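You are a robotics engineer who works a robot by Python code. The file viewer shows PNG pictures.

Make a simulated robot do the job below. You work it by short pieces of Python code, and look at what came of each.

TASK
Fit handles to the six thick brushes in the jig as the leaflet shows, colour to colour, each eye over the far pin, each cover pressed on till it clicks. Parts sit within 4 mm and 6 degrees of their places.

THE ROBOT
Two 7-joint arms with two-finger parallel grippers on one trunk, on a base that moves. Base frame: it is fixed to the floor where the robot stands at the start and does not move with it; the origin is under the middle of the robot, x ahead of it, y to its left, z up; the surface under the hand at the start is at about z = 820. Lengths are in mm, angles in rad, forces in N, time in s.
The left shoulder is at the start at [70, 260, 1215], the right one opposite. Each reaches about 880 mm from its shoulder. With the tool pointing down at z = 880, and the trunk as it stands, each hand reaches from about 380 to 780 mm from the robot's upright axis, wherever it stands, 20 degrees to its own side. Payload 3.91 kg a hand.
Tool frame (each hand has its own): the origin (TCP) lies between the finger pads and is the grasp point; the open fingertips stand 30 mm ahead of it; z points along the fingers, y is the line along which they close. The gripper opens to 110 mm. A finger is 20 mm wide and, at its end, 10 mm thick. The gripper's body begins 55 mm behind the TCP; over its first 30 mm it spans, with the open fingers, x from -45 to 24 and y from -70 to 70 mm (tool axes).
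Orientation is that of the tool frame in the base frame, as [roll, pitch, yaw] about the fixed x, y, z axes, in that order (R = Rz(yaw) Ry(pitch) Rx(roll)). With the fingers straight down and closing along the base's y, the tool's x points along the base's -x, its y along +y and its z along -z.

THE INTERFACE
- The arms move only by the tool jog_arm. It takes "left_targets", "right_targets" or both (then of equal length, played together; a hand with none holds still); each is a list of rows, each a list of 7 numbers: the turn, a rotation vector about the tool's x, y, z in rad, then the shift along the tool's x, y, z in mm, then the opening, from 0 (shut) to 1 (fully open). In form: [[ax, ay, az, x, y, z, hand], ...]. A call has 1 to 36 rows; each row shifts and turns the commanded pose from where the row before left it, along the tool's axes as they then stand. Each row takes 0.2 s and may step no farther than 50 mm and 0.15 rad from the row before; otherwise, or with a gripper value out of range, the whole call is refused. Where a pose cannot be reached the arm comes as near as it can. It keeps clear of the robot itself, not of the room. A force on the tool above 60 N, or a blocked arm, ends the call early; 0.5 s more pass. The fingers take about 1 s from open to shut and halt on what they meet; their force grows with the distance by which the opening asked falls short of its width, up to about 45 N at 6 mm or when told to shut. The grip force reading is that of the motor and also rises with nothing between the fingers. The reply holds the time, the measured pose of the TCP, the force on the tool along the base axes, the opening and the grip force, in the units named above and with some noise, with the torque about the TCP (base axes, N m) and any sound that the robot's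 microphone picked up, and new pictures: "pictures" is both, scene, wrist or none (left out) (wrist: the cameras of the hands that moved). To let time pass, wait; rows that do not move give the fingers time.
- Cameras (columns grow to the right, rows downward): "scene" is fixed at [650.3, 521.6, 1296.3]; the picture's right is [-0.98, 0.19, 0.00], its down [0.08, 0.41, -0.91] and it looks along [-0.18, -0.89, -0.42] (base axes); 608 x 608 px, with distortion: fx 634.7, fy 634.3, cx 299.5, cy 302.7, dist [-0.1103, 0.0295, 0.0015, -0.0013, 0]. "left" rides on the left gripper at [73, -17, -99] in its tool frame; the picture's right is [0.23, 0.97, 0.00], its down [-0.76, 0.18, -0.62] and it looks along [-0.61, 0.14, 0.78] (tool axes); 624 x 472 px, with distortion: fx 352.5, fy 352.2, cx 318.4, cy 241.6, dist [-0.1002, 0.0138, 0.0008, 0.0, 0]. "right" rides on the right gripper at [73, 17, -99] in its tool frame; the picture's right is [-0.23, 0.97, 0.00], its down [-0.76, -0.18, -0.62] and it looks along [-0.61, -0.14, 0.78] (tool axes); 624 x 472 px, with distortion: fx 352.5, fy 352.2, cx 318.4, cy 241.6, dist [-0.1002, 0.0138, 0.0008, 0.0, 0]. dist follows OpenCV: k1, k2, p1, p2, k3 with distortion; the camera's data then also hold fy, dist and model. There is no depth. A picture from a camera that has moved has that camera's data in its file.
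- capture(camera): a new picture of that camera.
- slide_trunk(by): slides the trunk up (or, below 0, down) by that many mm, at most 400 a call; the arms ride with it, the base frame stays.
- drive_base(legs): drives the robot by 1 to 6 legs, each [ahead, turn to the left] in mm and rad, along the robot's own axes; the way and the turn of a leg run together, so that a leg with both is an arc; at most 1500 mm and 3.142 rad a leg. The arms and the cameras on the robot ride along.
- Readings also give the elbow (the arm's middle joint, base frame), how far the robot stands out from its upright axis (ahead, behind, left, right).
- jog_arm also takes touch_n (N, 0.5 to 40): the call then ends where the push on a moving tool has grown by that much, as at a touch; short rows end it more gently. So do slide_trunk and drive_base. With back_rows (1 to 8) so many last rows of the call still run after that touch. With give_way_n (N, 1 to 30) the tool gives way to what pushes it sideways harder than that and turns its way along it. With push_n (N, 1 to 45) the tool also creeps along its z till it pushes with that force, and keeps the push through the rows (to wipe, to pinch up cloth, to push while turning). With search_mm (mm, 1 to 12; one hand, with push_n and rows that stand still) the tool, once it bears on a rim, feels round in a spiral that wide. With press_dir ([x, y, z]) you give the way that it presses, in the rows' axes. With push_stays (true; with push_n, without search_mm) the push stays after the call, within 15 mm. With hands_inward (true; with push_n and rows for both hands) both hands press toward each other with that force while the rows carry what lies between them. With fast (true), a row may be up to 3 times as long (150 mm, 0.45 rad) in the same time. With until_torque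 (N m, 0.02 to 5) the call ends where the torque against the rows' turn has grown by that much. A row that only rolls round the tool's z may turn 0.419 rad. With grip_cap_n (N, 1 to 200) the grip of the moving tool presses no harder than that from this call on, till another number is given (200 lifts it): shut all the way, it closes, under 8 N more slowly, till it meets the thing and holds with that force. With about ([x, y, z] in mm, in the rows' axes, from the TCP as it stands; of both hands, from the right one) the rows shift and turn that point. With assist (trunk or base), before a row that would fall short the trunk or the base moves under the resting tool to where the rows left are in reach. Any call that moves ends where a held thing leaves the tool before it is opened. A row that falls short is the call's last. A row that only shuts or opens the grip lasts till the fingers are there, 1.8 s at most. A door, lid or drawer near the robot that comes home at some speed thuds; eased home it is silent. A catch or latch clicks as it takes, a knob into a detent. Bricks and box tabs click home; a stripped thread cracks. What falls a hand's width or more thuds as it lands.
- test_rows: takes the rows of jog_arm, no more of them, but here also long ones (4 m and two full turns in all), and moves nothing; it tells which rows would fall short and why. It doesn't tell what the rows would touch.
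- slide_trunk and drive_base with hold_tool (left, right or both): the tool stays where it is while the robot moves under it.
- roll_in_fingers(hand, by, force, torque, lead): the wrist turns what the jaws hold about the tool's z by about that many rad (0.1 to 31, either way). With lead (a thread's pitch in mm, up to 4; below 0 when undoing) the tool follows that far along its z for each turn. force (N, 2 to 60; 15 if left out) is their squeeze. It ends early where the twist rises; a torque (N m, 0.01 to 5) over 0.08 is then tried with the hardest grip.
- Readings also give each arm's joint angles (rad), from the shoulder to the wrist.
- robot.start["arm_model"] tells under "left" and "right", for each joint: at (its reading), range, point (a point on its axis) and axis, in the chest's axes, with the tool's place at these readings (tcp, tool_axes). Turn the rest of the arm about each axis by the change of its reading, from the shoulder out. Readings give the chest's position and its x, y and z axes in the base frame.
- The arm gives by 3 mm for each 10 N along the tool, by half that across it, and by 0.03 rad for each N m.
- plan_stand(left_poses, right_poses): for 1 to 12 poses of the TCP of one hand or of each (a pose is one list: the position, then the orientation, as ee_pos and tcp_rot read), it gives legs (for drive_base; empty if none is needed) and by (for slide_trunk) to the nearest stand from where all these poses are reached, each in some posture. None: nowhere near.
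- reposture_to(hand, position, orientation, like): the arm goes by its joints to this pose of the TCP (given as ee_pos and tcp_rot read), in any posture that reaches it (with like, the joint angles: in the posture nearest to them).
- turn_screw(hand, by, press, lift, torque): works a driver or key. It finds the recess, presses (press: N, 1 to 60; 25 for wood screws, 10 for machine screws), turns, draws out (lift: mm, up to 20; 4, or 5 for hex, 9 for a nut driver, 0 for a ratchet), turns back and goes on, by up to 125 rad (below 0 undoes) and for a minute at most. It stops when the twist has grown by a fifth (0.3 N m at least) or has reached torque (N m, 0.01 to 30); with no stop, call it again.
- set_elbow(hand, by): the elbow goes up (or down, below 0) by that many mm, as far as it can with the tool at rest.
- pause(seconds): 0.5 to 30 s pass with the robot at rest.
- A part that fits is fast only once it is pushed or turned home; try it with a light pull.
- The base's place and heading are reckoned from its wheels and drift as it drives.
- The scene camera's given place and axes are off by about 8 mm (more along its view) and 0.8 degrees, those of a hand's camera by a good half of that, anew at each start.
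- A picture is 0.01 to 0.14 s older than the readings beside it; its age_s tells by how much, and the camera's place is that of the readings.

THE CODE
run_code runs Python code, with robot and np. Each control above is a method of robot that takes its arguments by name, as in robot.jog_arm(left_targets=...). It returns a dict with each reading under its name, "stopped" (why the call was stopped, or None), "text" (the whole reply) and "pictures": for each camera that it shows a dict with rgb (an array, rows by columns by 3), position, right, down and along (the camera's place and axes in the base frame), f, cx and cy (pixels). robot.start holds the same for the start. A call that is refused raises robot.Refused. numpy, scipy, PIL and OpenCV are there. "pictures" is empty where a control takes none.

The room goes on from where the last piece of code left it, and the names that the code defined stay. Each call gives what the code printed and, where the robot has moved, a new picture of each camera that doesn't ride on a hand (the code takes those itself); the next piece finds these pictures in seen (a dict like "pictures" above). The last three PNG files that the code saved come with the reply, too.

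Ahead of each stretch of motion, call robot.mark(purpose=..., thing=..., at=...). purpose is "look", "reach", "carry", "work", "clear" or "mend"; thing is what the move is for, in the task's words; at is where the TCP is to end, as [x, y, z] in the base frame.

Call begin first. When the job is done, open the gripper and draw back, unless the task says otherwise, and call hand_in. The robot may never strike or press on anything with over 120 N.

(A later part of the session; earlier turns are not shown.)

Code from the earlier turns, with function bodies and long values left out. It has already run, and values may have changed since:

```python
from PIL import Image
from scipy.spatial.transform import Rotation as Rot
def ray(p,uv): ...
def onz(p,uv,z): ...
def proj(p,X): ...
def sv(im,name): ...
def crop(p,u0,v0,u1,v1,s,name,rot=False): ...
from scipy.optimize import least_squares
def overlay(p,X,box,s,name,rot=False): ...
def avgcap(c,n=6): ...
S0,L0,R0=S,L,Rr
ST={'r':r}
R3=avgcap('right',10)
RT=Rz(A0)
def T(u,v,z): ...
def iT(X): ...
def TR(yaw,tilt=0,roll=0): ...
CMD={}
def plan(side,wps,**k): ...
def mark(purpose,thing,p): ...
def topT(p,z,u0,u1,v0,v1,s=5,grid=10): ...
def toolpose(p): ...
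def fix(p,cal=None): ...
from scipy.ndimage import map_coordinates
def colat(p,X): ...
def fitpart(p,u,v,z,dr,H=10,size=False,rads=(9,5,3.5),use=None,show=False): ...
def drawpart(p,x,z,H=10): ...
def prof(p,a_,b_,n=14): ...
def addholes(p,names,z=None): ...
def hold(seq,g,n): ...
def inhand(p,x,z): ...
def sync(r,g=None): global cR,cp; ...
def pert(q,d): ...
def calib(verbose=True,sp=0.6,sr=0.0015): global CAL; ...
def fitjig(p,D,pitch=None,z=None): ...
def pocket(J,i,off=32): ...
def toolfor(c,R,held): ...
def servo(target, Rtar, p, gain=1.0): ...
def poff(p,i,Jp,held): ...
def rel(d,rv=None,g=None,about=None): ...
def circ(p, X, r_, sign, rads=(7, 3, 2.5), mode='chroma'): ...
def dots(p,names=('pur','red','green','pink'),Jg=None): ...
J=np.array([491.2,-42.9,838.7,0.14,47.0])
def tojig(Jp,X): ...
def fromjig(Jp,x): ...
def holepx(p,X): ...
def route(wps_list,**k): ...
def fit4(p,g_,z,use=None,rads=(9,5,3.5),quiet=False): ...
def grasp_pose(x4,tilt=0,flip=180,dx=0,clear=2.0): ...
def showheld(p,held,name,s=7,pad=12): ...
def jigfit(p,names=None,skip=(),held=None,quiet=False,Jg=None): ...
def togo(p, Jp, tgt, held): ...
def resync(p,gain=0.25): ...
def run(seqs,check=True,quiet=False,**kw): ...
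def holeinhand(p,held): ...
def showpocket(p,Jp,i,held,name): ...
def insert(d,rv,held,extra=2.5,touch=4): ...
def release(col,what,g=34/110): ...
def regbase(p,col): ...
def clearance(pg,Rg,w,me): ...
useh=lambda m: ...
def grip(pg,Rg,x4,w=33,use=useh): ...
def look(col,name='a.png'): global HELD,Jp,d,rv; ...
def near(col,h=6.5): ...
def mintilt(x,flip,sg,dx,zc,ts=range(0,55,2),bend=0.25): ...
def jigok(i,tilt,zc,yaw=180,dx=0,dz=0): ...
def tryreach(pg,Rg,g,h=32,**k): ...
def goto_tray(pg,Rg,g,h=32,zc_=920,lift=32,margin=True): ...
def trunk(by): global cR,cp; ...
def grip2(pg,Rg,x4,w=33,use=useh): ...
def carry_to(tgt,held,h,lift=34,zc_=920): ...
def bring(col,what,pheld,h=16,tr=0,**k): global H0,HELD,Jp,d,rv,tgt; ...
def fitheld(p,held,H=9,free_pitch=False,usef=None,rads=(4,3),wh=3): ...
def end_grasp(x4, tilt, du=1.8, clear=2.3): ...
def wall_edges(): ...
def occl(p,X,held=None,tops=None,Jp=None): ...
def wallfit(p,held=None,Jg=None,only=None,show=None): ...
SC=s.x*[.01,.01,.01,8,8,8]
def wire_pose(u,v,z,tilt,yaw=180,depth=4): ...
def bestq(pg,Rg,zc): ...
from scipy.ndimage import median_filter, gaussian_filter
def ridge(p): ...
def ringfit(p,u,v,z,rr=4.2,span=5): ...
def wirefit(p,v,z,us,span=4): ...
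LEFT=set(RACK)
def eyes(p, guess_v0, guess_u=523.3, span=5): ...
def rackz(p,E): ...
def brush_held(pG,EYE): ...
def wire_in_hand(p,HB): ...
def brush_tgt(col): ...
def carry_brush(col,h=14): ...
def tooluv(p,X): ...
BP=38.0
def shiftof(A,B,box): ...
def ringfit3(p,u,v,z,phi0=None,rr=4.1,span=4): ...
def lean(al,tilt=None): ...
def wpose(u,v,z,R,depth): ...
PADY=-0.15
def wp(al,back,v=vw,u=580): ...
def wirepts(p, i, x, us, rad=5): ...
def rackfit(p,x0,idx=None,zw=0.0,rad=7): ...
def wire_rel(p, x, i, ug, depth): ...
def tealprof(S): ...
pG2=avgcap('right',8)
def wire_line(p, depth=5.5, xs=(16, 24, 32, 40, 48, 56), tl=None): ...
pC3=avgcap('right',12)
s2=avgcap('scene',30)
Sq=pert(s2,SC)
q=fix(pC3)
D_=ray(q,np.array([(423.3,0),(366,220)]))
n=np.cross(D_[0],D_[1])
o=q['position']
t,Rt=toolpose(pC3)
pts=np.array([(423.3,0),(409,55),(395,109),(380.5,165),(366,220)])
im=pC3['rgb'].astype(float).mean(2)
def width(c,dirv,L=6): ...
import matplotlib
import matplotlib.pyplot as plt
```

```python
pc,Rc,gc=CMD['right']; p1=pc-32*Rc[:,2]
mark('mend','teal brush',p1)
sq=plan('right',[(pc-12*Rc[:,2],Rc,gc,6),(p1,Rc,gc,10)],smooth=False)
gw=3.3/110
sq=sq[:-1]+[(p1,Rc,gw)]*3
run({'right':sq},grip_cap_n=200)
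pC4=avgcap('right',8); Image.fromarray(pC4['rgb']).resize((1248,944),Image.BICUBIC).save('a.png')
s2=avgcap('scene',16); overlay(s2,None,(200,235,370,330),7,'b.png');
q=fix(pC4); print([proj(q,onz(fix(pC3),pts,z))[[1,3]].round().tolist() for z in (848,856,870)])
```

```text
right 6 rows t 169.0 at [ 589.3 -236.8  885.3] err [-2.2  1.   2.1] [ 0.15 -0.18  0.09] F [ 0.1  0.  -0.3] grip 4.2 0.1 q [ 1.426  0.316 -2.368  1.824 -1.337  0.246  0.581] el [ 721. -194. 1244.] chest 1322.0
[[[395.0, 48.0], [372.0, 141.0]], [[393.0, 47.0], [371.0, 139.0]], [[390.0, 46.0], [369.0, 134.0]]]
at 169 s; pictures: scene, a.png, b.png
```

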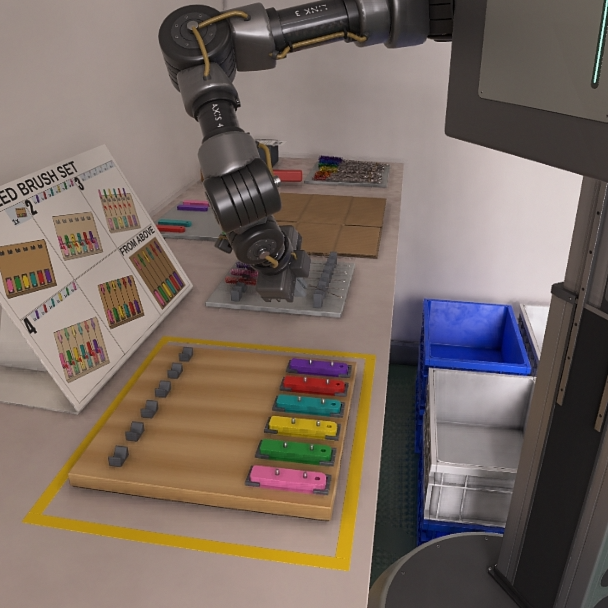

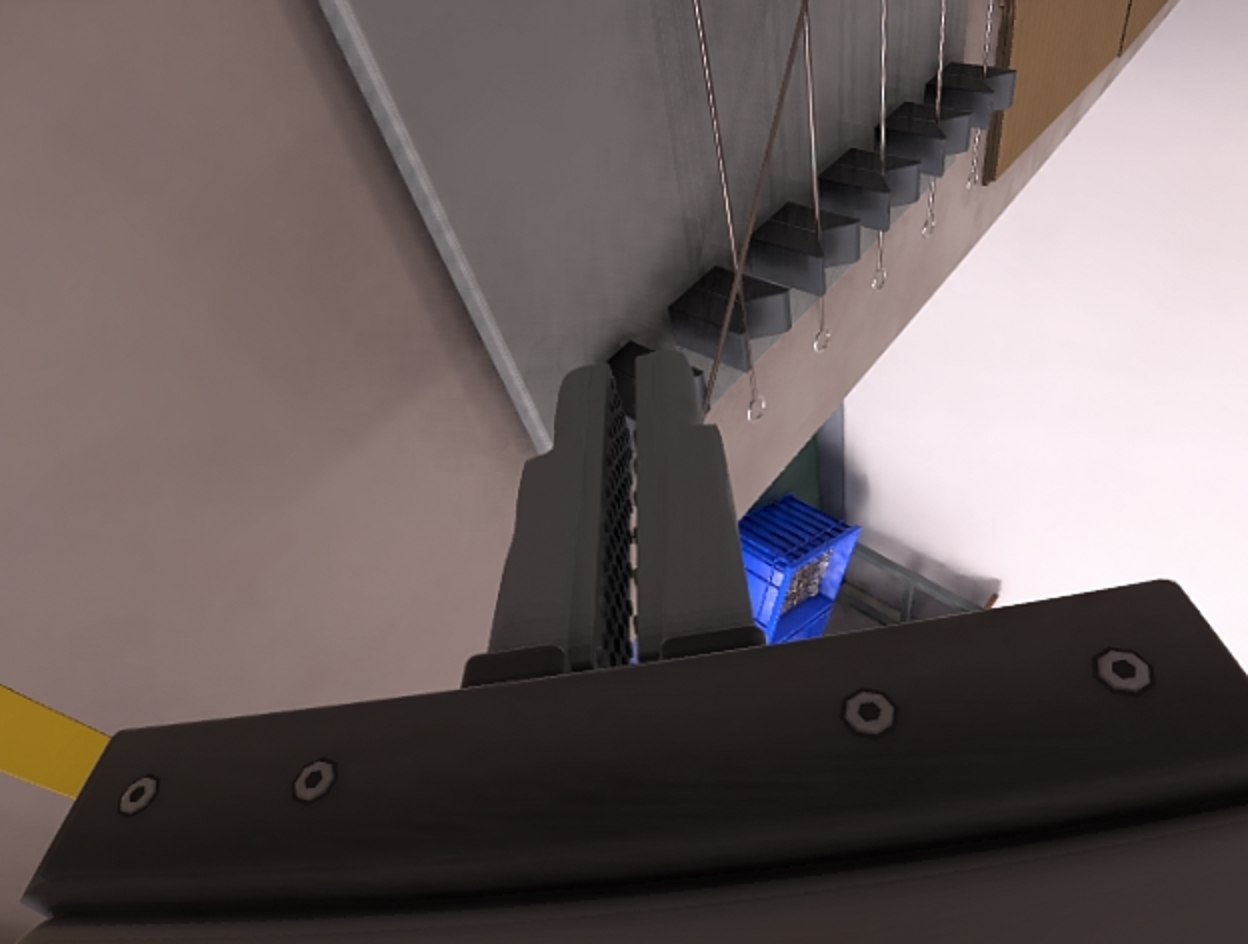

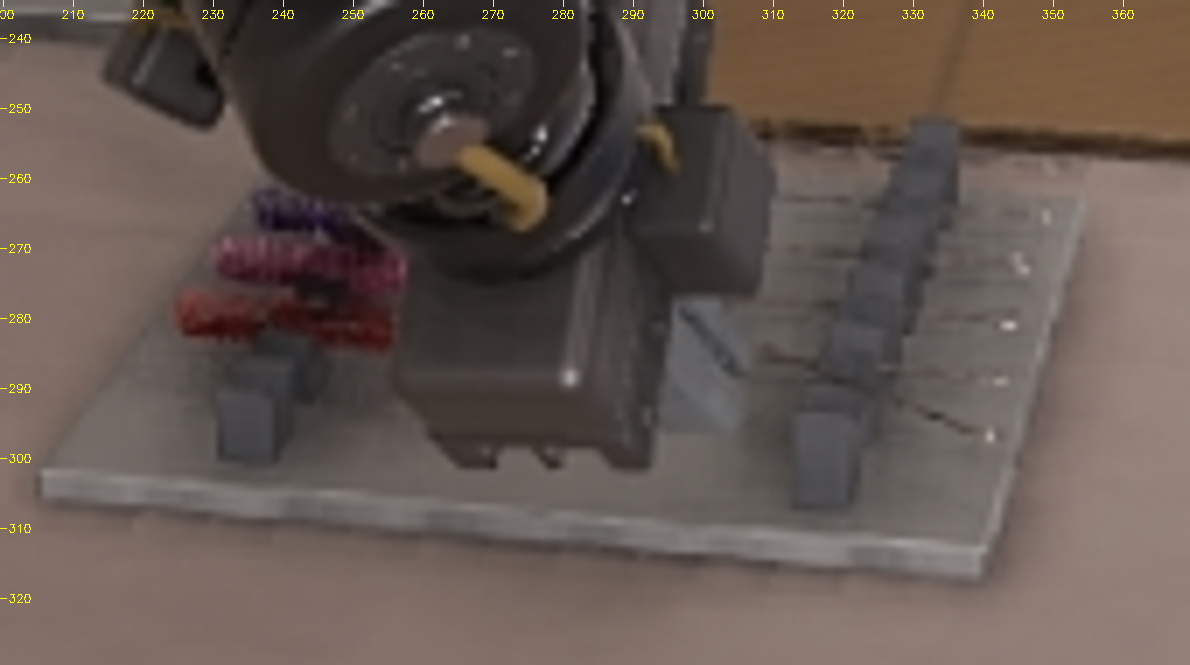

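```python
c=robot.capture(camera='right'); print([k for k in c.keys()]); print(c['text'][:300])
r=robot.pause(seconds=0.5); print(r['right_grip_width'],r['right_grip_force'],r['time'])
pC5=avgcap('right',8)
def padgap(p):
    # tool y of the pads' front edges on the camera-side face (x=+10), from the picture
    q=fix(p); im=p['rgb'].astype(float).mean(2); ss=np.arange(-12,12.01,0.1)
    X=tooluv(p,[(10,s_,z) for z in np.linspace(-25,5,31) for s_ in ss]); uu=proj(q,X)
    return ss,map_coordinates(im,[uu[:,1],uu[:,0]],order=1).reshape(31,-1).mean(0)
ims=[]
for p_ in (pG2,pC3,pC4,pC5):
    ims.append(overlay(fix(p_),tooluv(p_,[(10,y,z) for y in (-2,0,2) for z in (30,10,-10)]),(290,170,335,290),7,None))
sv(np.hstack(ims),'a.png')
print({k:v for k,v in robot.start.items() if k not in ('pictures','arm_model','text')}.keys())
```

```text
['stopped', 'text', 'taken', 'pictures']
taken
4.2 0.0 169.5
dict_keys(['stopped', 'time', 'left_ee_pos', 'left_tcp_rot', 'left_contact_force', 'left_wrist_torque', 'left_grip_width', 'left_grip_force', 'left_joint angles', 'left_elbow', 'right_ee_pos', 'right_tcp_rot', 'right_contact_force', 'right_wrist_torque', 'right_grip_width', 'right_grip_force', 'right_joint angles', 'right_elbow', 'trunk travel left (down, up)', 'robot x, y, heading', 'stands out', 'chest position', 'chest axes'])
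at 170 s; pictures: scene, a.png
```

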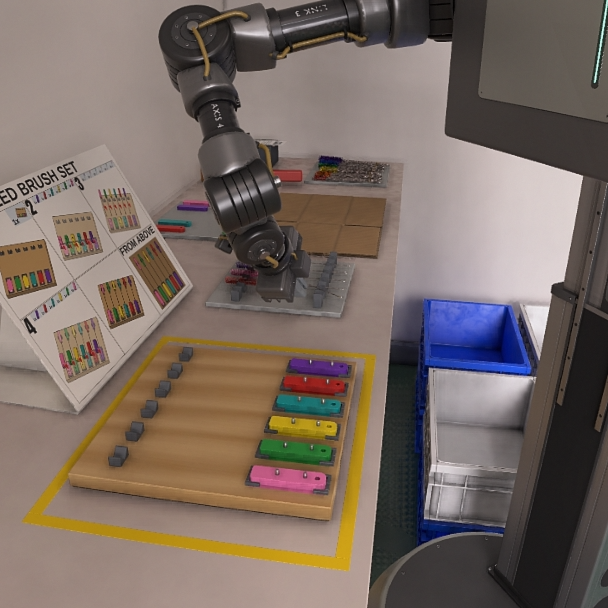

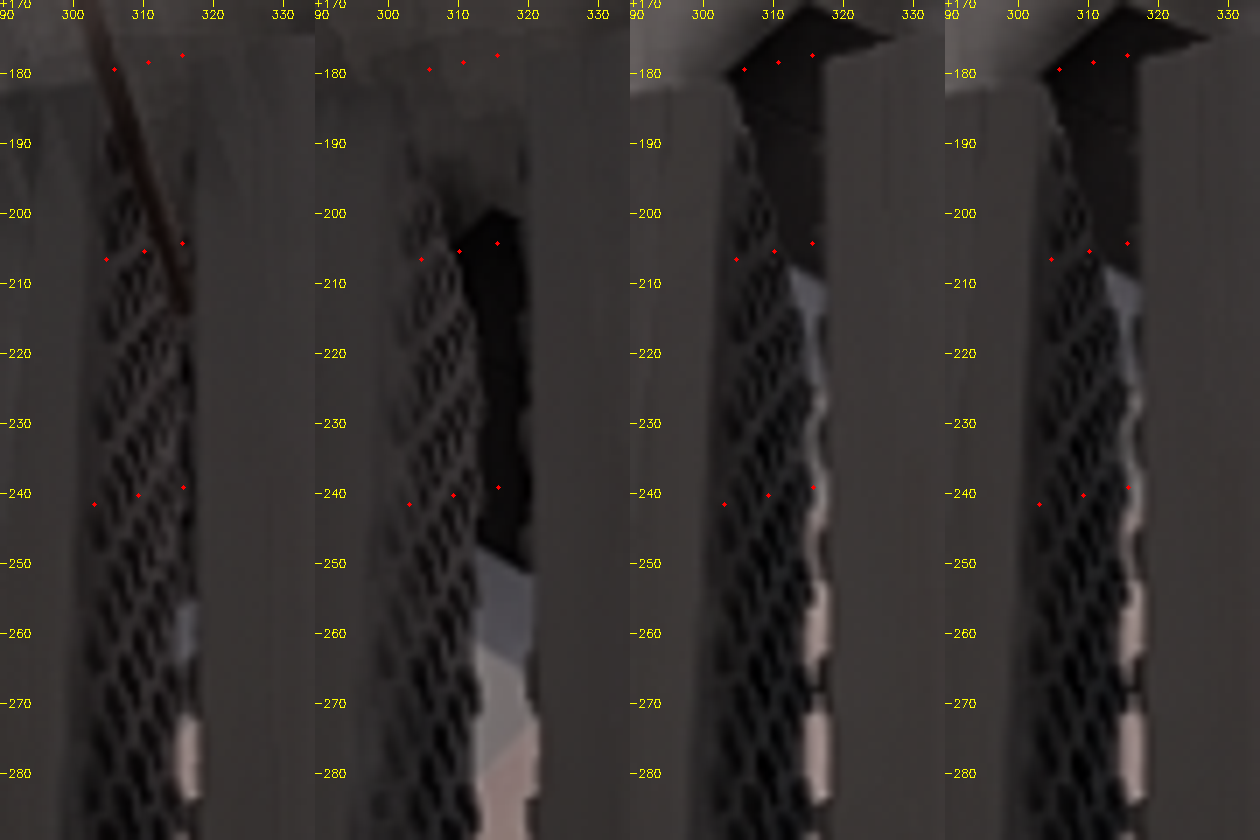

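```python
def outer(p,w):
    q=fix(p); im=p['rgb'].astype(float).mean(2); res=[]
    for sgn,xx in ((1,10),(-1,10)):
        ss=sgn*(w/2+np.arange(12,22,0.05)); X=tooluv(p,[(xx,s_,z) for z in np.linspace(-35,-22,14) for s_ in ss]); uu=proj(q,X)
        I=map_coordinates(im,[uu[:,1],uu[:,0]],order=1).reshape(14,-1).mean(0); g_=np.abs(np.gradient(gaussian_filter(I,2))); k=int(np.argmax(g_)); sl=slice(max(0,k-10),k+11)
        res.append((g_[sl]**2*ss[sl]).sum()/(g_[sl]**2).sum())
    return np.round(res,2),round(res[0]-res[1],2)
for nm,w in (('pG',24),('pB',24),('pB2',24),('pB3',14),('pC3',6),('pG2',4.6),('pC4',3.3),('pC',0.9),('pr',0),('R7',20),('R8',20),('R9',20),('R15',20)):
    o_=outer(globals()[nm],w); print(nm,w,o_,round(o_[1]-w,2))
print(robot.start['text'][:1500])
```

```text
pG 24 (array([ 26.06, -26.41]), np.float64(52.47)) 28.47
pB 24 (array([ 25.98, -26.36]), np.float64(52.33)) 28.33
pB2 24 (array([ 26.17, -26.55]), np.float64(52.72)) 28.72
pB3 14 (array([ 21.52, -21.68]), np.float64(43.2)) 29.2
pC3 6 (array([ 17.53, -17.71]), np.float64(35.25)) 29.25
pG2 4.6 (array([ 16.58, -16.65]), np.float64(33.23)) 28.63
pC4 3.3 (array([ 16.46, -16.73]), np.float64(33.19)) 29.89
pC 0.9 (array([ 14.23, -13.66]), np.float64(27.89)) 26.99
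pr 0 (array([ 14.69, -13.57]), np.float64(28.26)) 28.26
R7 20 (array([ 23.79, -24.01]), np.float64(47.8)) 27.8
R8 20 (array([ 23.58, -23.92]), np.float64(47.5)) 27.5
R9 20 (array([ 23.63, -23.97]), np.float64(47.6)) 27.6
R15 20 (array([ 23.62, -23.96]), np.float64(47.58)) 27.58
time: 0.0
left_ee_pos: [315.0, -28.4, 1076.7]
left_tcp_rot: [3.141, 0.0, -3.141]
left_contact_force: [0.6, -0.5, -0.5]
left_wrist_torque: [-0.02, 0.01, -0.01]
left_grip_width: 110.0
left_grip_force: 0.1
left_joint angles: [2.159, -0.098, -1.656, 2.143, -1.115, 0.407, -2.402]
left_elbow: [383.6, 191.0, 1420.5]
right_ee_pos: [365.0, -452.7, 1163.9]
right_tcp_rot: [-3.141, -0.001, -3.141]
right_contact_force: [-0.5, -0.3, -0.9]
right_wrist_torque: [-0.01, 0.04, 0.0]
right_grip_width: 110.1
right_grip_force: 0.1
right_joint angles: [-0.124, 2.297, 0.274, 2.159, -1.194, 0.635, 2.435]
right_elbow: [130.8, -538.7, 1466.5]
trunk travel left (down, up): [-725.0, 215.0]
robot x, y, heading: [0.2, -1.0, 0.002]
stands out: [466.0, 284.0, 323.0, 622.0]
chest position: [0.2, 0.4, 1214.5]
chest axes: [[1.0, 0.0, -0.0001], [0.0, 1.0, 0.0002], [0.0001, -0.0002, 1.0]]
at 170 s; pictures: none, as the robot has not moved
```

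```python
a=topT(fix(R3),846,640,760,-490,-260,5); sv(a,'a.png')
b=topT(fix(R0),848,640,760,-490,-260,5); sv(b,'b.png')
c=topT(fix(R3),848,670,760,-70,220,4); sv(c,'c.png')
```

```text
at 170 s; pictures: a.png, b.png, c.png
```

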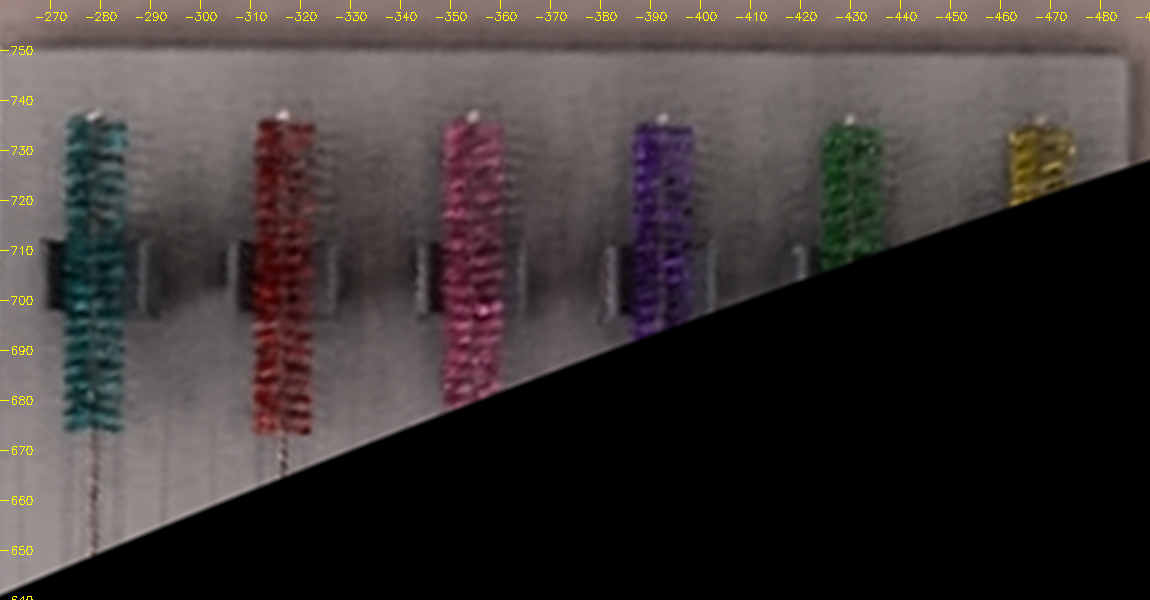

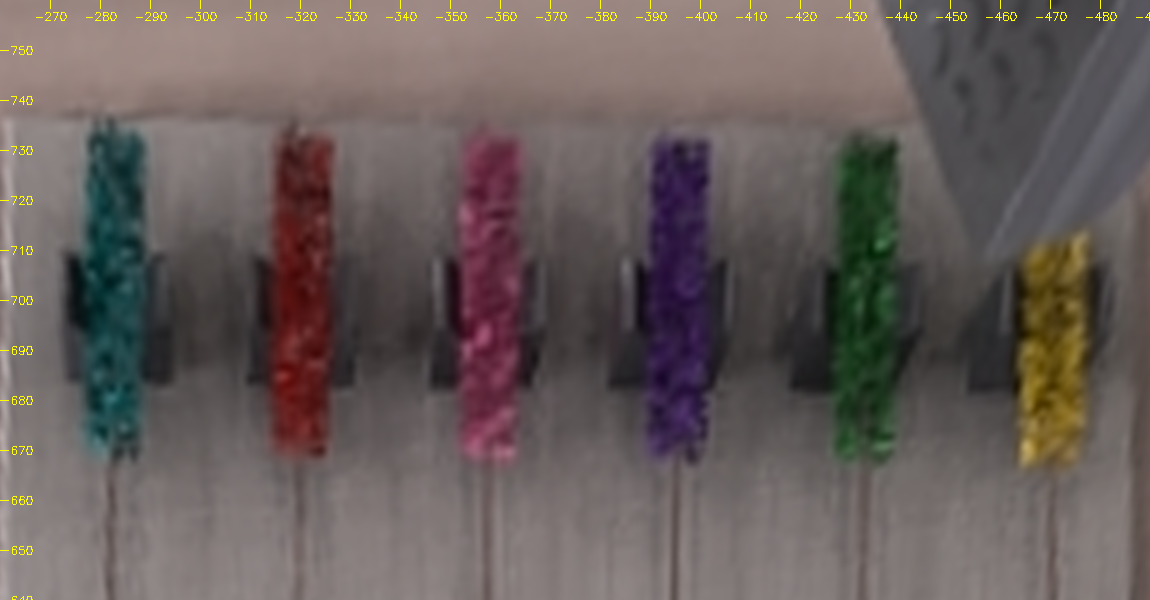

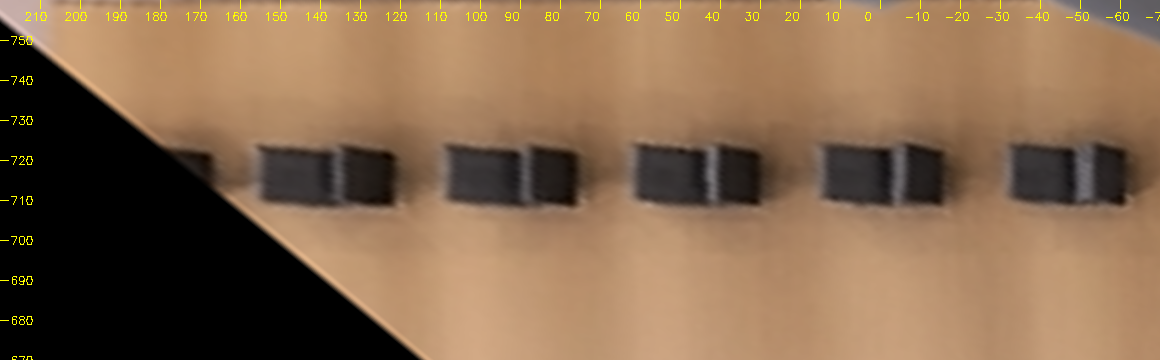

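```python
for nm,(u,v,z,yw) in dict(teal=(648,-365,877,145),red=(683,-316,871,180),yel=(682,-468,871,180),jp=(694,-43,873,180),jk=(694,192,873,180),jk2=(694,192,910,180)).items():
    print(nm,[bestq(T(u,v,z),TR(yw),zc) for zc in (1250,1285,1322)])
pc,Rc,gc=CMD['right']; g30=30/110
pe=T(612,-339,935); Re=TR(145,4)
mid=Rc@Rot.from_rotvec(0.4*Rot.from_matrix(Rc.T@Re).as_rotvec()).as_matrix()
sq=route([[(T(600,-268,918),mid,20/110,25),(pe,Re,g30,25)]])
if sq:
    mark('mend','teal brush',pe); run({'right':hold(sq,g30,2)})
    pT=avgcap('right',12); Image.fromarray(pT['rgb']).resize((1248,944),Image.BICUBIC).save('a.png')
    s2=avgcap('scene',16); overlay(s2,None,(200,235,370,330),7,'b.png');
```

```text
teal ['0.18', '0.26', '0.35']
red ['0.30', '0.37', '0.46']
yel ['0.37', '0.48', '0.55']
jp ['0.41', '0.42', '0.46']
jk ['0.18', '0.14', '0.08']
jk2 ['0.21', '0.18', '0.14']
9 every row is in reach
right 11 rows t 172.5 at [ 611.6 -338.7  935.5] err [-0.4  0.3  0.5] [ 0.02 -0.14  0.22] F [0.1 0.7 0.2] grip 30.0 0.1 q [ 1.506  1.367 -2.119  2.4   -1.096 -0.391  0.562] el [ 664. -561. 1296.] chest 1320.1
at 172 s; pictures: scene, a.png, b.png
```

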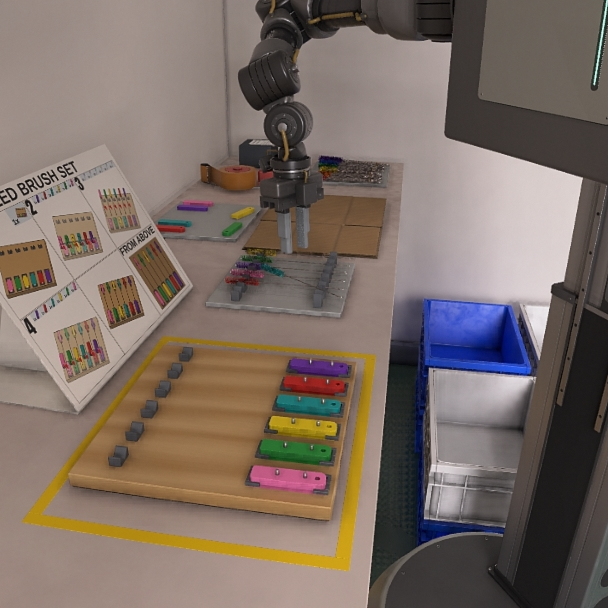

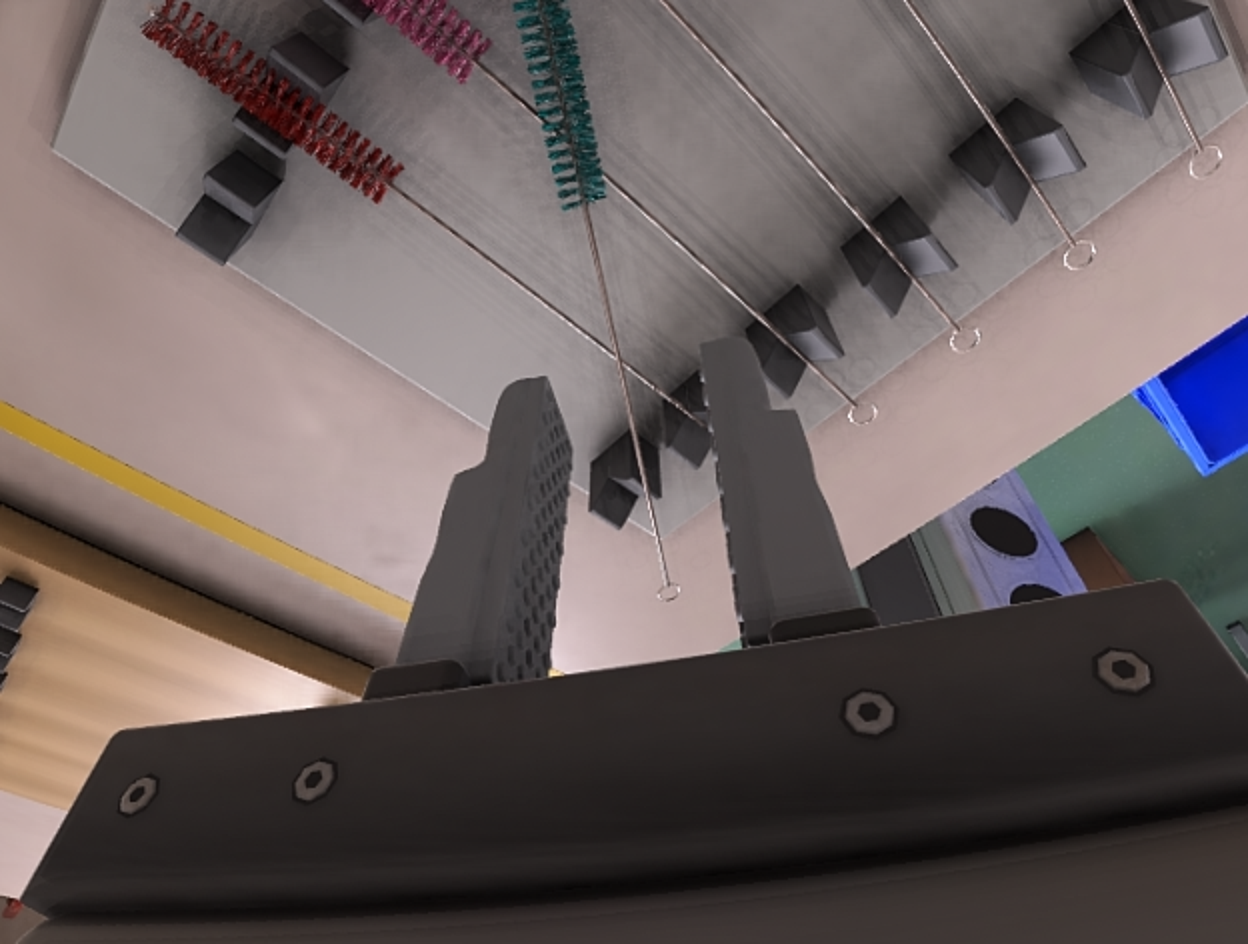

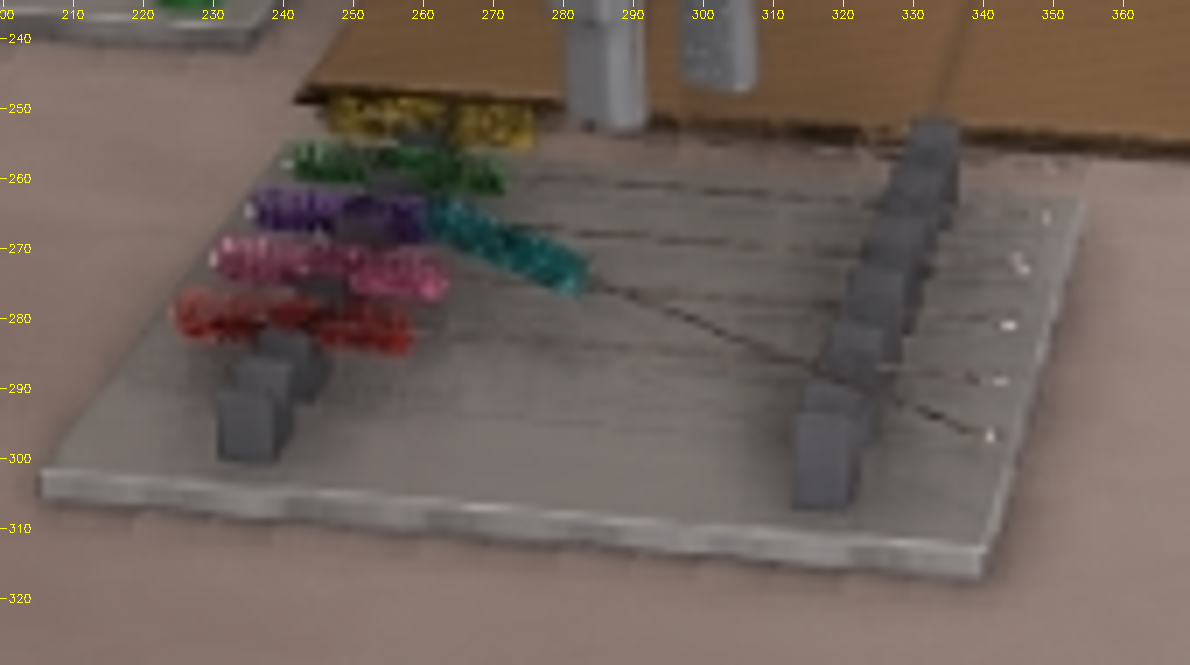

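```python
LEFT.discard('teal')
def linepix(p,a,b,n=14,rad=4):
    Rg_=ridge(p); a=np.array(a,float); b=np.array(b,float); d=(b-a)/np.linalg.norm(b-a); nn=np.array([-d[1],d[0]]); ss=np.arange(-rad,rad+.01,0.2); out=[]
    for s in np.linspace(0,1,n):
        W_=(a+(b-a)*s)+np.linspace(-4,4,9)[:,None,None]*d+ss[None,:,None]*nn
        I=gaussian_filter(map_coordinates(Rg_,[W_[...,1],W_[...,0]],order=1).mean(0),3); w=np.clip(I-(0.5*I.max()+0.5*I.min()),0,None)
        if w.sum()>0: out.append(a+(b-a)*s+nn*(w*ss).sum()/w.sum())
    return np.array(out)
xT=rackfit(pT,(-277.5,845.8,-0.6),rad=8); x4_=rackfit(pC4,(-277.3,845.8,-0.6))
eT=[ringfit(pT,523.4-0.24*i,xT[0]+0.6-BP*i,xT[1],4.1,4)[0] for i in (2,3,4,5)]; print(np.array(eT))
e4=[ringfit(pC4,523.4-0.24*i,x4_[0]+0.6-BP*i,x4_[1],4.1,4)[0] for i in (1,2,3)]; print(np.array(e4))
off4=np.array([eT[0][0]-e4[1][0],xT[0]-x4_[0],xT[1]-x4_[1]]); print(off4)
LT=linepix(pT,(294,110),(332,285)); L4=linepix(pC4,(398,20),(355,195))
def planeres(p,pix,E,dv,off=0):
    q=fix(p); o=iT(q['position'])+off; n=np.cross(E-o,dv); n/=np.linalg.norm(n); return iT(ray(q,pix))@n*352
eyepx=proj(fix(pT),T(*ringfit(pT,*iT(onz(fix(pT),[(334,295.5)],856))[0,:2],856,4.1,3)[0][:2],856))[0]; print(eyepx)
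def mk(y): return y[:3],np.array([np.cos(y[3])*np.cos(y[4]),np.sin(y[3])*np.cos(y[4]),np.sin(y[4])])
def f(y):
    E,dv=mk(y); return np.r_[planeres(pT,LT,E,dv),planeres(pC4,L4,E,dv,off4),(proj(fix(pT),T(*E))[0]-eyepx)*2]
s=least_squares(f,[515,-260,856,np.radians(-35),0],loss='cauchy',f_scale=0.4); TE,TD=mk(s.x); print(TE,np.degrees(s.x[3:]),np.median(np.abs(s.fun)))
for D in (50,149,160,170,180,212): print(D,TE+D*TD)
def ringpts(E,dv,phi,r_=4.1,n=32):
    t=np.linspace(0,2*np.pi,n,endpoint=False); a=np.cross([0,0,1],dv); a/=np.linalg.norm(a); b=np.cross(dv,a); w=a*np.cos(phi)+b*np.sin(phi)
    return (E+r_*(np.cos(t)[:,None]*dv+np.sin(t)[:,None]*w))@RT.T
ims=[overlay(fix(pT),None if ph is None else ringpts(TE,TD,np.radians(ph),n=16),(322,285,346,306),14,None) for ph in (None,-20,0,20)]
sv(np.hstack(ims),'a.png')
overlay(fix(pT),np.array([T(*(TE+D*TD)) for D in (0,50,100,149,160,170,180)]),(220,0,400,310),4,'b.png');
```

```text
rack [-275.36   845.908   -0.909] n 33 per wire {1: -0.02, 2: 0.01, 3: 0.03, 4: -0.06}
rack [-277.233  844.76    -0.517] n 17 per wire {1: -0.01, 2: 0.04, 3: 0.01, 4: -0.02}
[[ 521.301 -350.898    4.066]
 [ 520.794 -388.846    4.183]
 [ 520.41  -426.901    4.172]
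 [ 519.812 -465.031    4.114]]
[[ 523.085 -314.529    3.927]
 [ 522.608 -351.914    3.795]
 [ 521.985 -390.935    3.57 ]]
[-1.307  1.873  1.148]
[333.932 295.765]
[ 515.04  -253.08   856.061] [-38.113  -1.541] 0.22598775568163026
50 [ 554.366 -283.93   854.716]
149 [ 632.23  -345.012  852.055]
160 [ 640.882 -351.799  851.759]
170 [ 648.747 -357.969  851.49 ]
180 [ 656.612 -364.139  851.221]
212 [ 681.78  -383.883  850.361]
at 172 s; pictures: a.png, b.png
```

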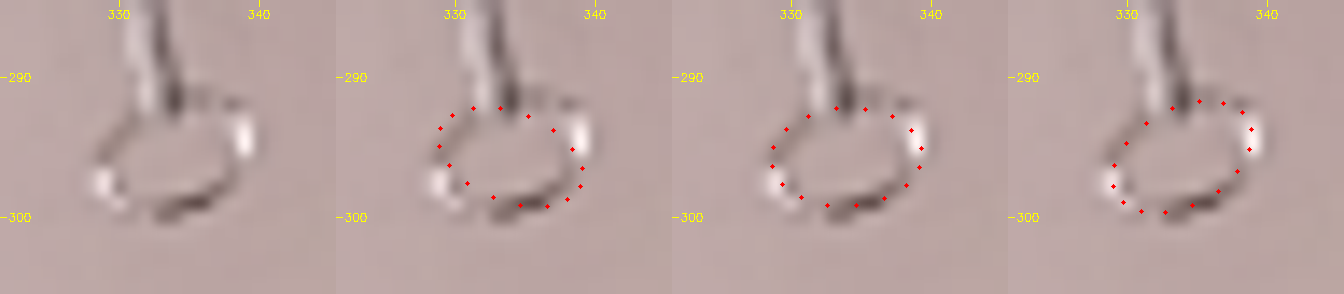

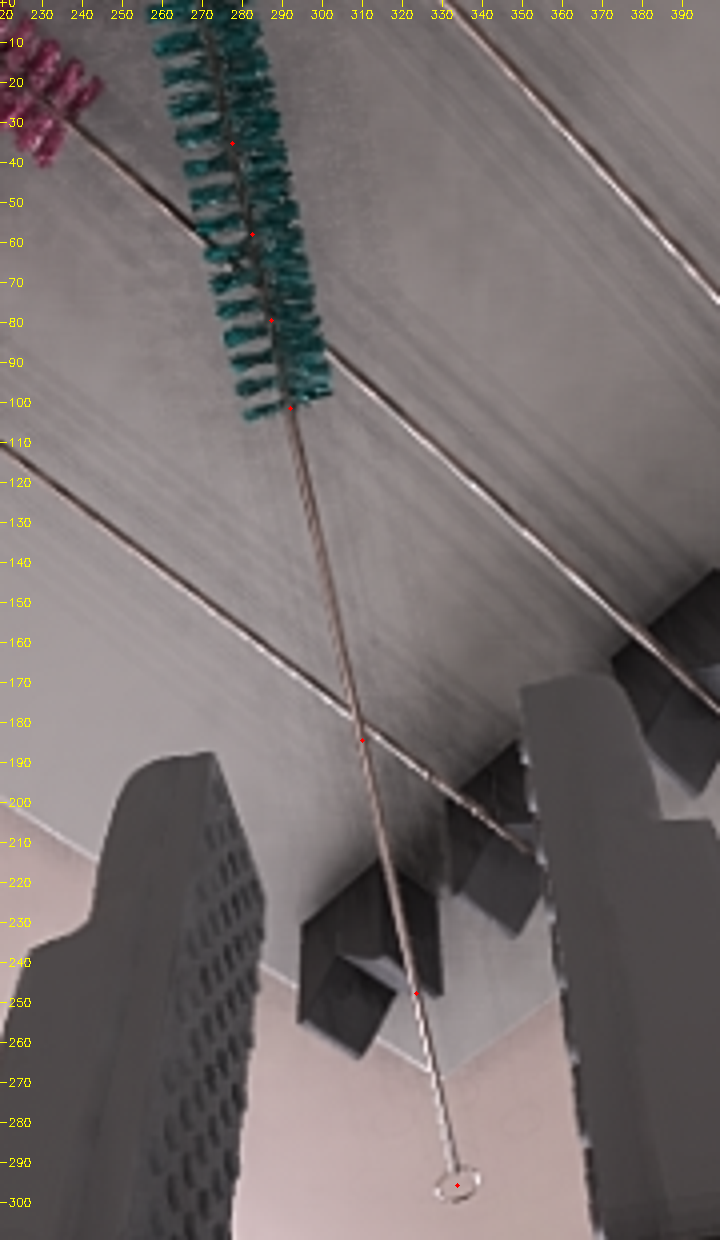

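```python
DG=159.5
def brushR(dv):
    x=T(*dv); y=np.cross([0,0,-1.],x); y/=np.linalg.norm(y); return np.c_[x,y,np.cross(x,y)]
Rg=brushR(TD); print(iT(Rg[:,0]),iT(Rg[:,2]))
pg=T(*(TE+DG*TD))-Rg@np.array([0,PADY,27.0]); ph=pg+[0,0,13]; g22=22/110
sq=route([[(ph+[0,0,12],Rg,g22,16),(ph,Rg,g22,8)]])
mark('mend','teal brush',ph); run({'right':hold(sq,g22,3)})
pT2=avgcap('right',12)
def shaftfit(p,E,dv,Ds,rad=8):
    # shift and heading of a brush's shaft (height as given)
    q=fix(p); Rg_=ridge(p); E=E.copy(); dv=dv.copy()
    for r_ in (rad,4):
        a=np.cross([0,0,1],dv); a/=np.linalg.norm(a); out=[]; ss=np.arange(-r_,r_+.01,0.2)
        for D in Ds:
            A_=(E+(D+np.linspace(-3,3,9))[:,None]*dv)@RT.T; uu=proj(q,A_)
            if uu[:,1].min()<2 or occl(p,A_[[0,4,8]],None,None,J).any(): continue
            d=uu[-1]-uu[0]; n=np.array([-d[1],d[0]])/np.linalg.norm(d); W_=uu[:,None]+ss[None,:,None]*n
            I=gaussian_filter(map_coordinates(Rg_,[W_[...,1],W_[...,0]],order=1).mean(0),3); w=np.clip(I-(0.5*I.max()+0.5*I.min()),0,None)
            X=iT(onz(q,[uu[4]+n*(w*ss).sum()/w.sum()],(E+D*dv)[2]))[0]; out.append((D,(X-E)@a))
        out=np.array(out); s=least_squares(lambda y:y[0]+y[1]*(out[:,0]-140)/100-out[:,1],[0,0],loss='cauchy',f_scale=0.2); c0,c1=s.x[0],s.x[1]/100
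        E=E+a*(c0-140*c1); dv=dv+a*c1; dv/=np.linalg.norm(dv)
    print('shaft n',len(out),'D',out[0,0],out[-1,0],'res',np.abs(s.fun).max().round(2),'head',np.degrees(np.arctan2(dv[1],dv[0])).round(2),'eye',E.round(1))
    return E,dv
x2=rackfit(pT2,xT,rad=8)
TE2,TD2=shaftfit(pT2,TE+[0,x2[0]-xT[0],x2[1]-xT[1]],TD,np.arange(60,146,5))
overlay(fix(pT2),np.array([T(*(TE2+D*TD2)) for D in (50,100,125,149,160,170,180,212)]),(120,0,520,330),3,'a.png');
```

```text
[ 0.787 -0.617 -0.027] [-0.021  0.017 -1.   ]
6 every row is in reach
right 9 rows t 174.3 at [ 640.2 -351.1  892.3] err [-0.7  1.   0.5] [ 0.18 -0.2   0.01] F [-0.4  0.6 -0.2] grip 22.1 0.2 q [ 1.391  1.346 -2.135  2.227 -0.949 -0.438  0.438] el [ 662. -558. 1283.] chest 1320.1
rack [-275.563  845.223   -0.638] n 33 per wire {1: -0.05, 2: -0.01, 3: 0.05, 4: -0.03, 5: -0.06}
shaft n 10 D 100.0 145.0 res 0.52 head -38.43 eye [ 515.6 -252.5  855.4]
at 174 s; pictures: scene, a.png
```

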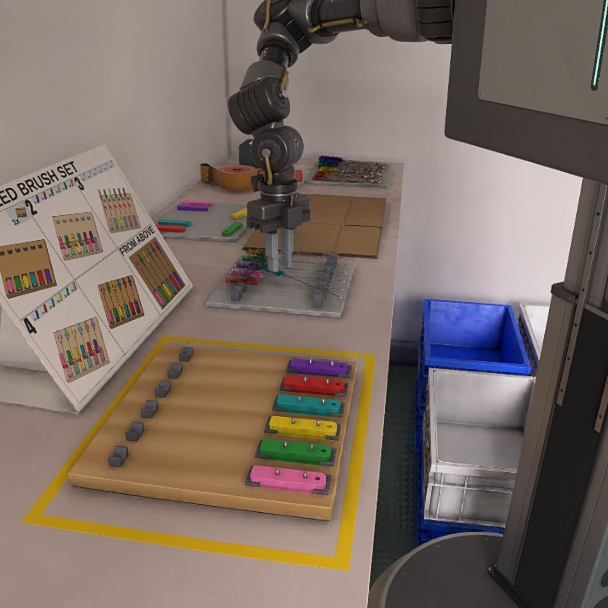

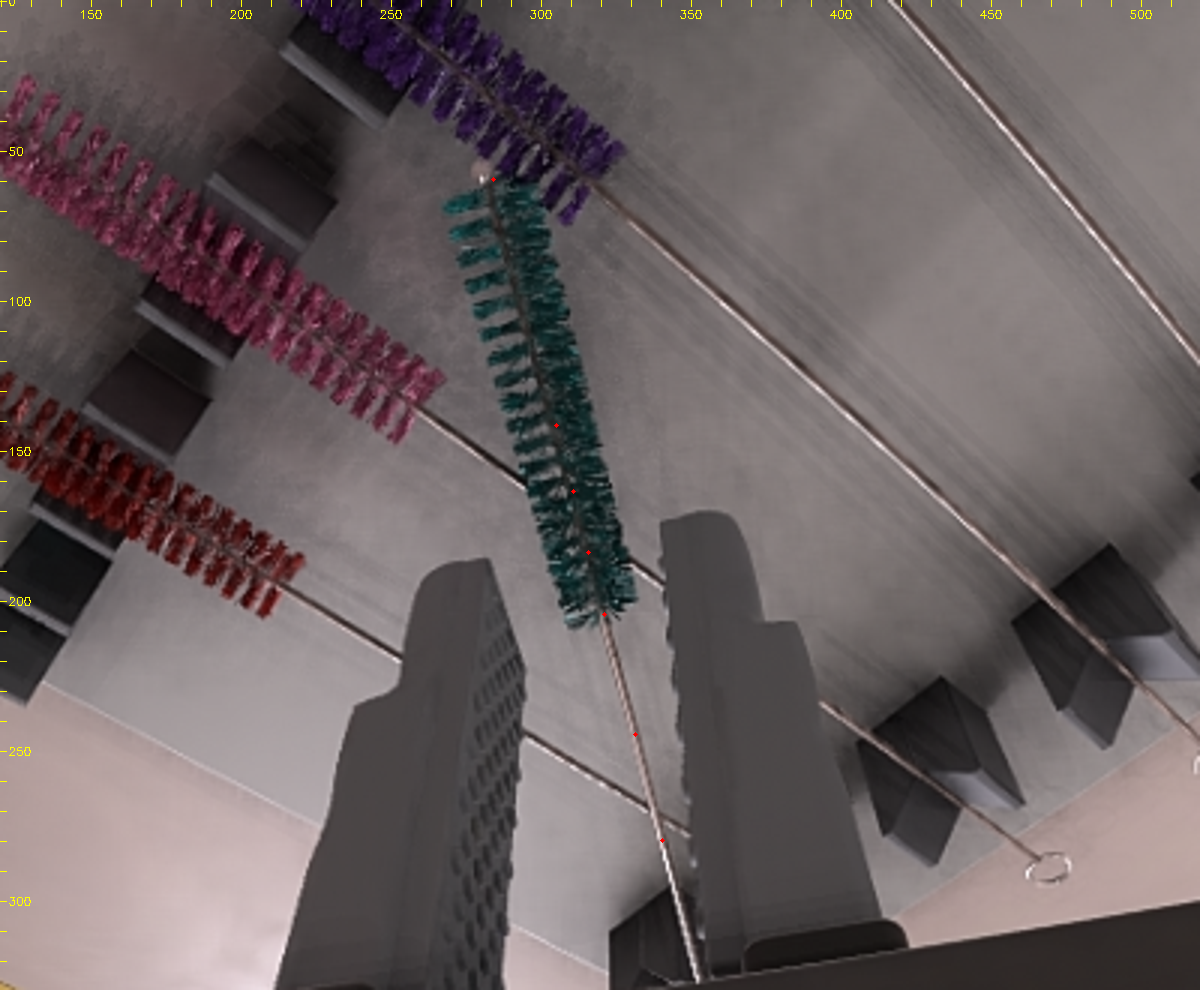

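```python
bead=iT(onz(fix(pT2),[(280.3,56.2)],(TE2+213*TD2)[2]))[0]; A_=TE2+125*TD2; dv=(bead-A_)/np.linalg.norm(bead-A_); print('bead D',(bead-TE2)@dv,np.degrees(np.arctan2(dv[1],dv[0])))
def head_rel(p,G,dv,depth):
    t,Rt=toolpose(p); gp=t+Rt@np.array([0,PADY,30-depth]); d=T(*G)-gp; ang=np.arcsin(T(*dv)@Rt[:,1]); print('head in tool axes',(Rt.T@d).round(2),'turn',np.degrees(ang).round(2)); return d,Rt[:,2]*ang
d,rv=head_rel(pT2,A_+(DG-125)*dv,dv,3.2)
w1=rel(d+[0,0,7],rv,g22); w2=rel(d,rv,g22)
sq=plan('right',[(*w1,7),(*w2,3.5)],smooth=False)
mark('mend','teal brush',w2[0]); run({'right':hold(sq,g22,3)})
pT3=avgcap('right',8); x3=rackfit(pT3,x2,rad=8)
TE3,TD3=shaftfit(pT3,A_-125*dv+[0,x3[0]-x2[0],x3[1]-x2[1]],dv,np.arange(100,146,4))
d,rv=head_rel(pT3,TE3+DG*TD3,TD3,3.2)
overlay(fix(pT3),np.array([T(*(TE3+D*TD3)) for D in (100,125,149,160,170,180,213.5)]),(120,0,520,330),3,'a.png');
```

```text
bead D 213.3366626006642 -37.82315704882748
head in tool axes [ 0.96 -0.15 13.93] turn -0.16
right 6 rows t 175.6 at [ 640.1 -351.1  877.6] err [-1.5  1.1 -0.2] [ 0.12 -0.45 -0.09] F [0.9 0.1 0.5] grip 22.1 0.0 q [ 1.349  1.328 -2.142  2.192 -0.897 -0.45   0.407] el [ 669. -553. 1279.] chest 1320.1
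rack [-275.447  845.107   -0.748] n 29 per wire {1: -0.1, 2: 0.14, 3: 0.01, 4: -0.01, 5: -0.13}
shaft n 11 D 104.0 144.0 res 0.52 head -38.35 eye [ 515.5 -252.5  855.2]
head in tool axes [-0.14  0.12 -0.15] turn 0.28
at 176 s; pictures: scene, a.png
```

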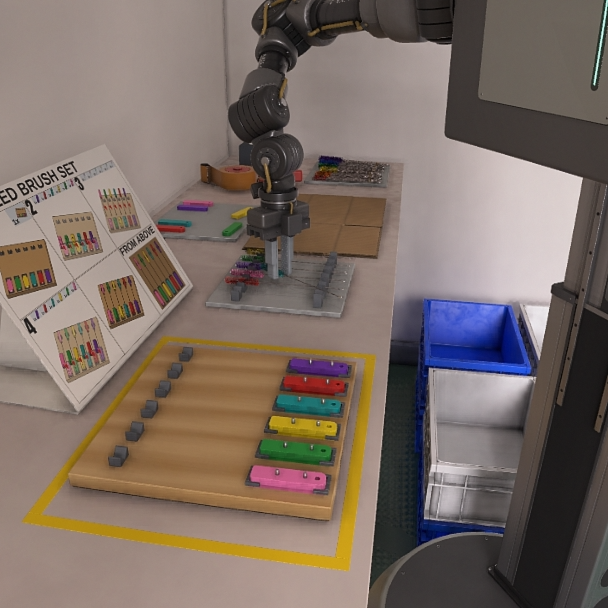

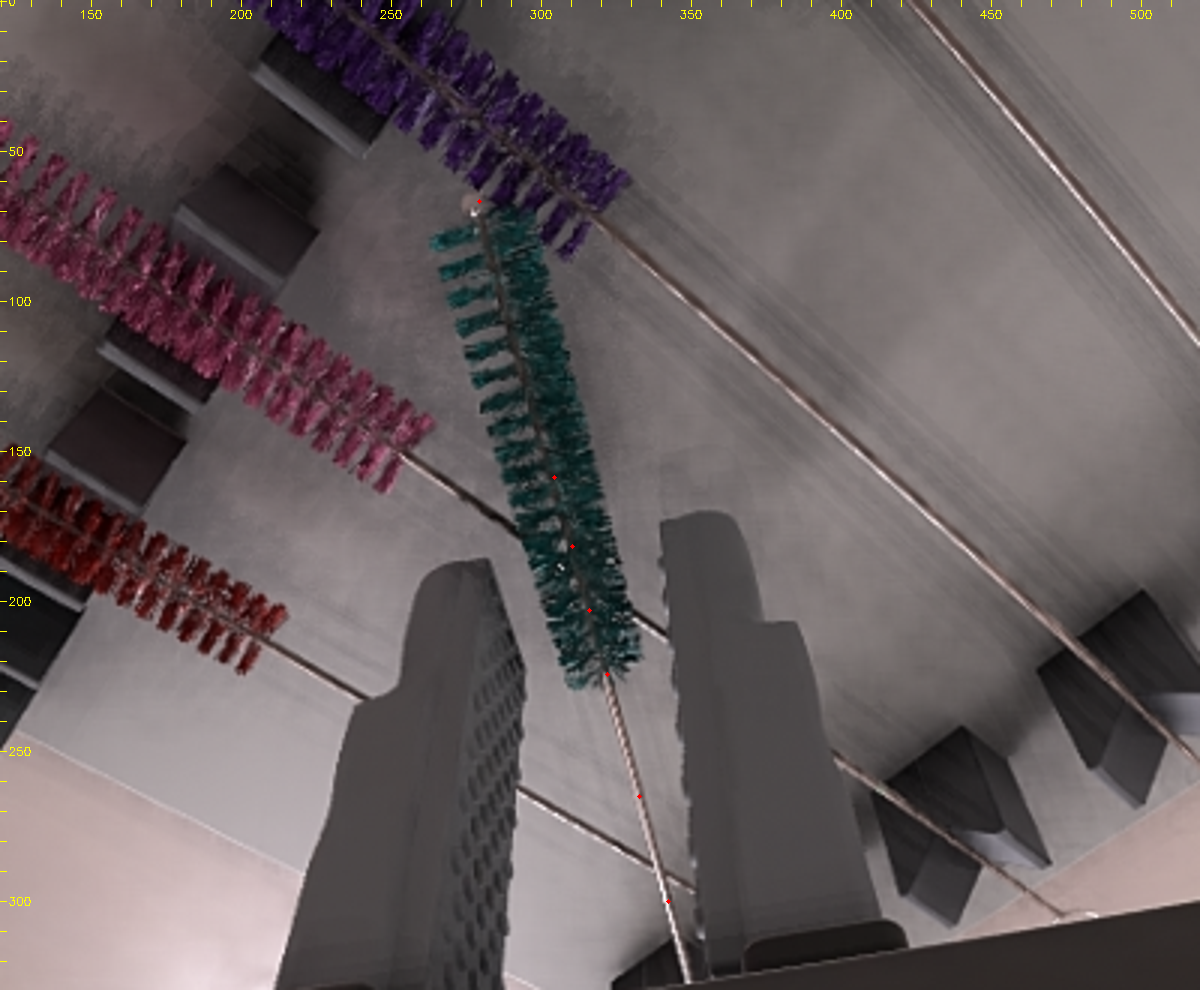

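```python
pc,Rc,gc=CMD['right']; g8=8/110
r=run({'right':[(pc,Rc,gc),(pc,Rc,g8),(pc,Rc,g8)]})
pH1=avgcap('right',6)
if r['right_grip_force']>4:
    mark('mend','teal brush',pc+[0,0,22])
    r=run({'right':hold(plan('right',[(pc+[0,0,6],Rc,g8,6),(pc+[0,0,22],Rc,g8,10)]),g8,2)})
    pH2=avgcap('right',6)
    sv(np.hstack([overlay(fix(p_),None,(230,30,390,300),4,None) for p_ in (pH1,pH2)]),'a.png')
    s2=avgcap('scene',16); overlay(s2,None,(200,225,370,320),7,'b.png');
else: overlay(fix(pH1),None,(230,30,390,300),4,'a.png')
```

```text
right 2 rows t 176.6 at [ 640.3 -350.9  877.6] err [-1.3  1.3 -0.2] [ 0.3  -0.22 -0.09] F [-0.5  0.7  0. ] grip 9.5 6.1 q [ 1.349  1.328 -2.142  2.19  -0.897 -0.45   0.407] el [ 669. -553. 1279.] chest 1320.1
right 6 rows t 177.9 at [ 640.1 -351.   900.7] err [-1.5  1.2  0.9] [ 0.3  -0.22 -0.09] F [ 0.4 -0.1  0.2] grip 9.5 6.2 q [ 1.405  1.361 -2.112  2.248 -0.988 -0.426  0.456] el [ 663. -559. 1285.] chest 1320.1
at 178 s; pictures: scene, a.png, b.png
```

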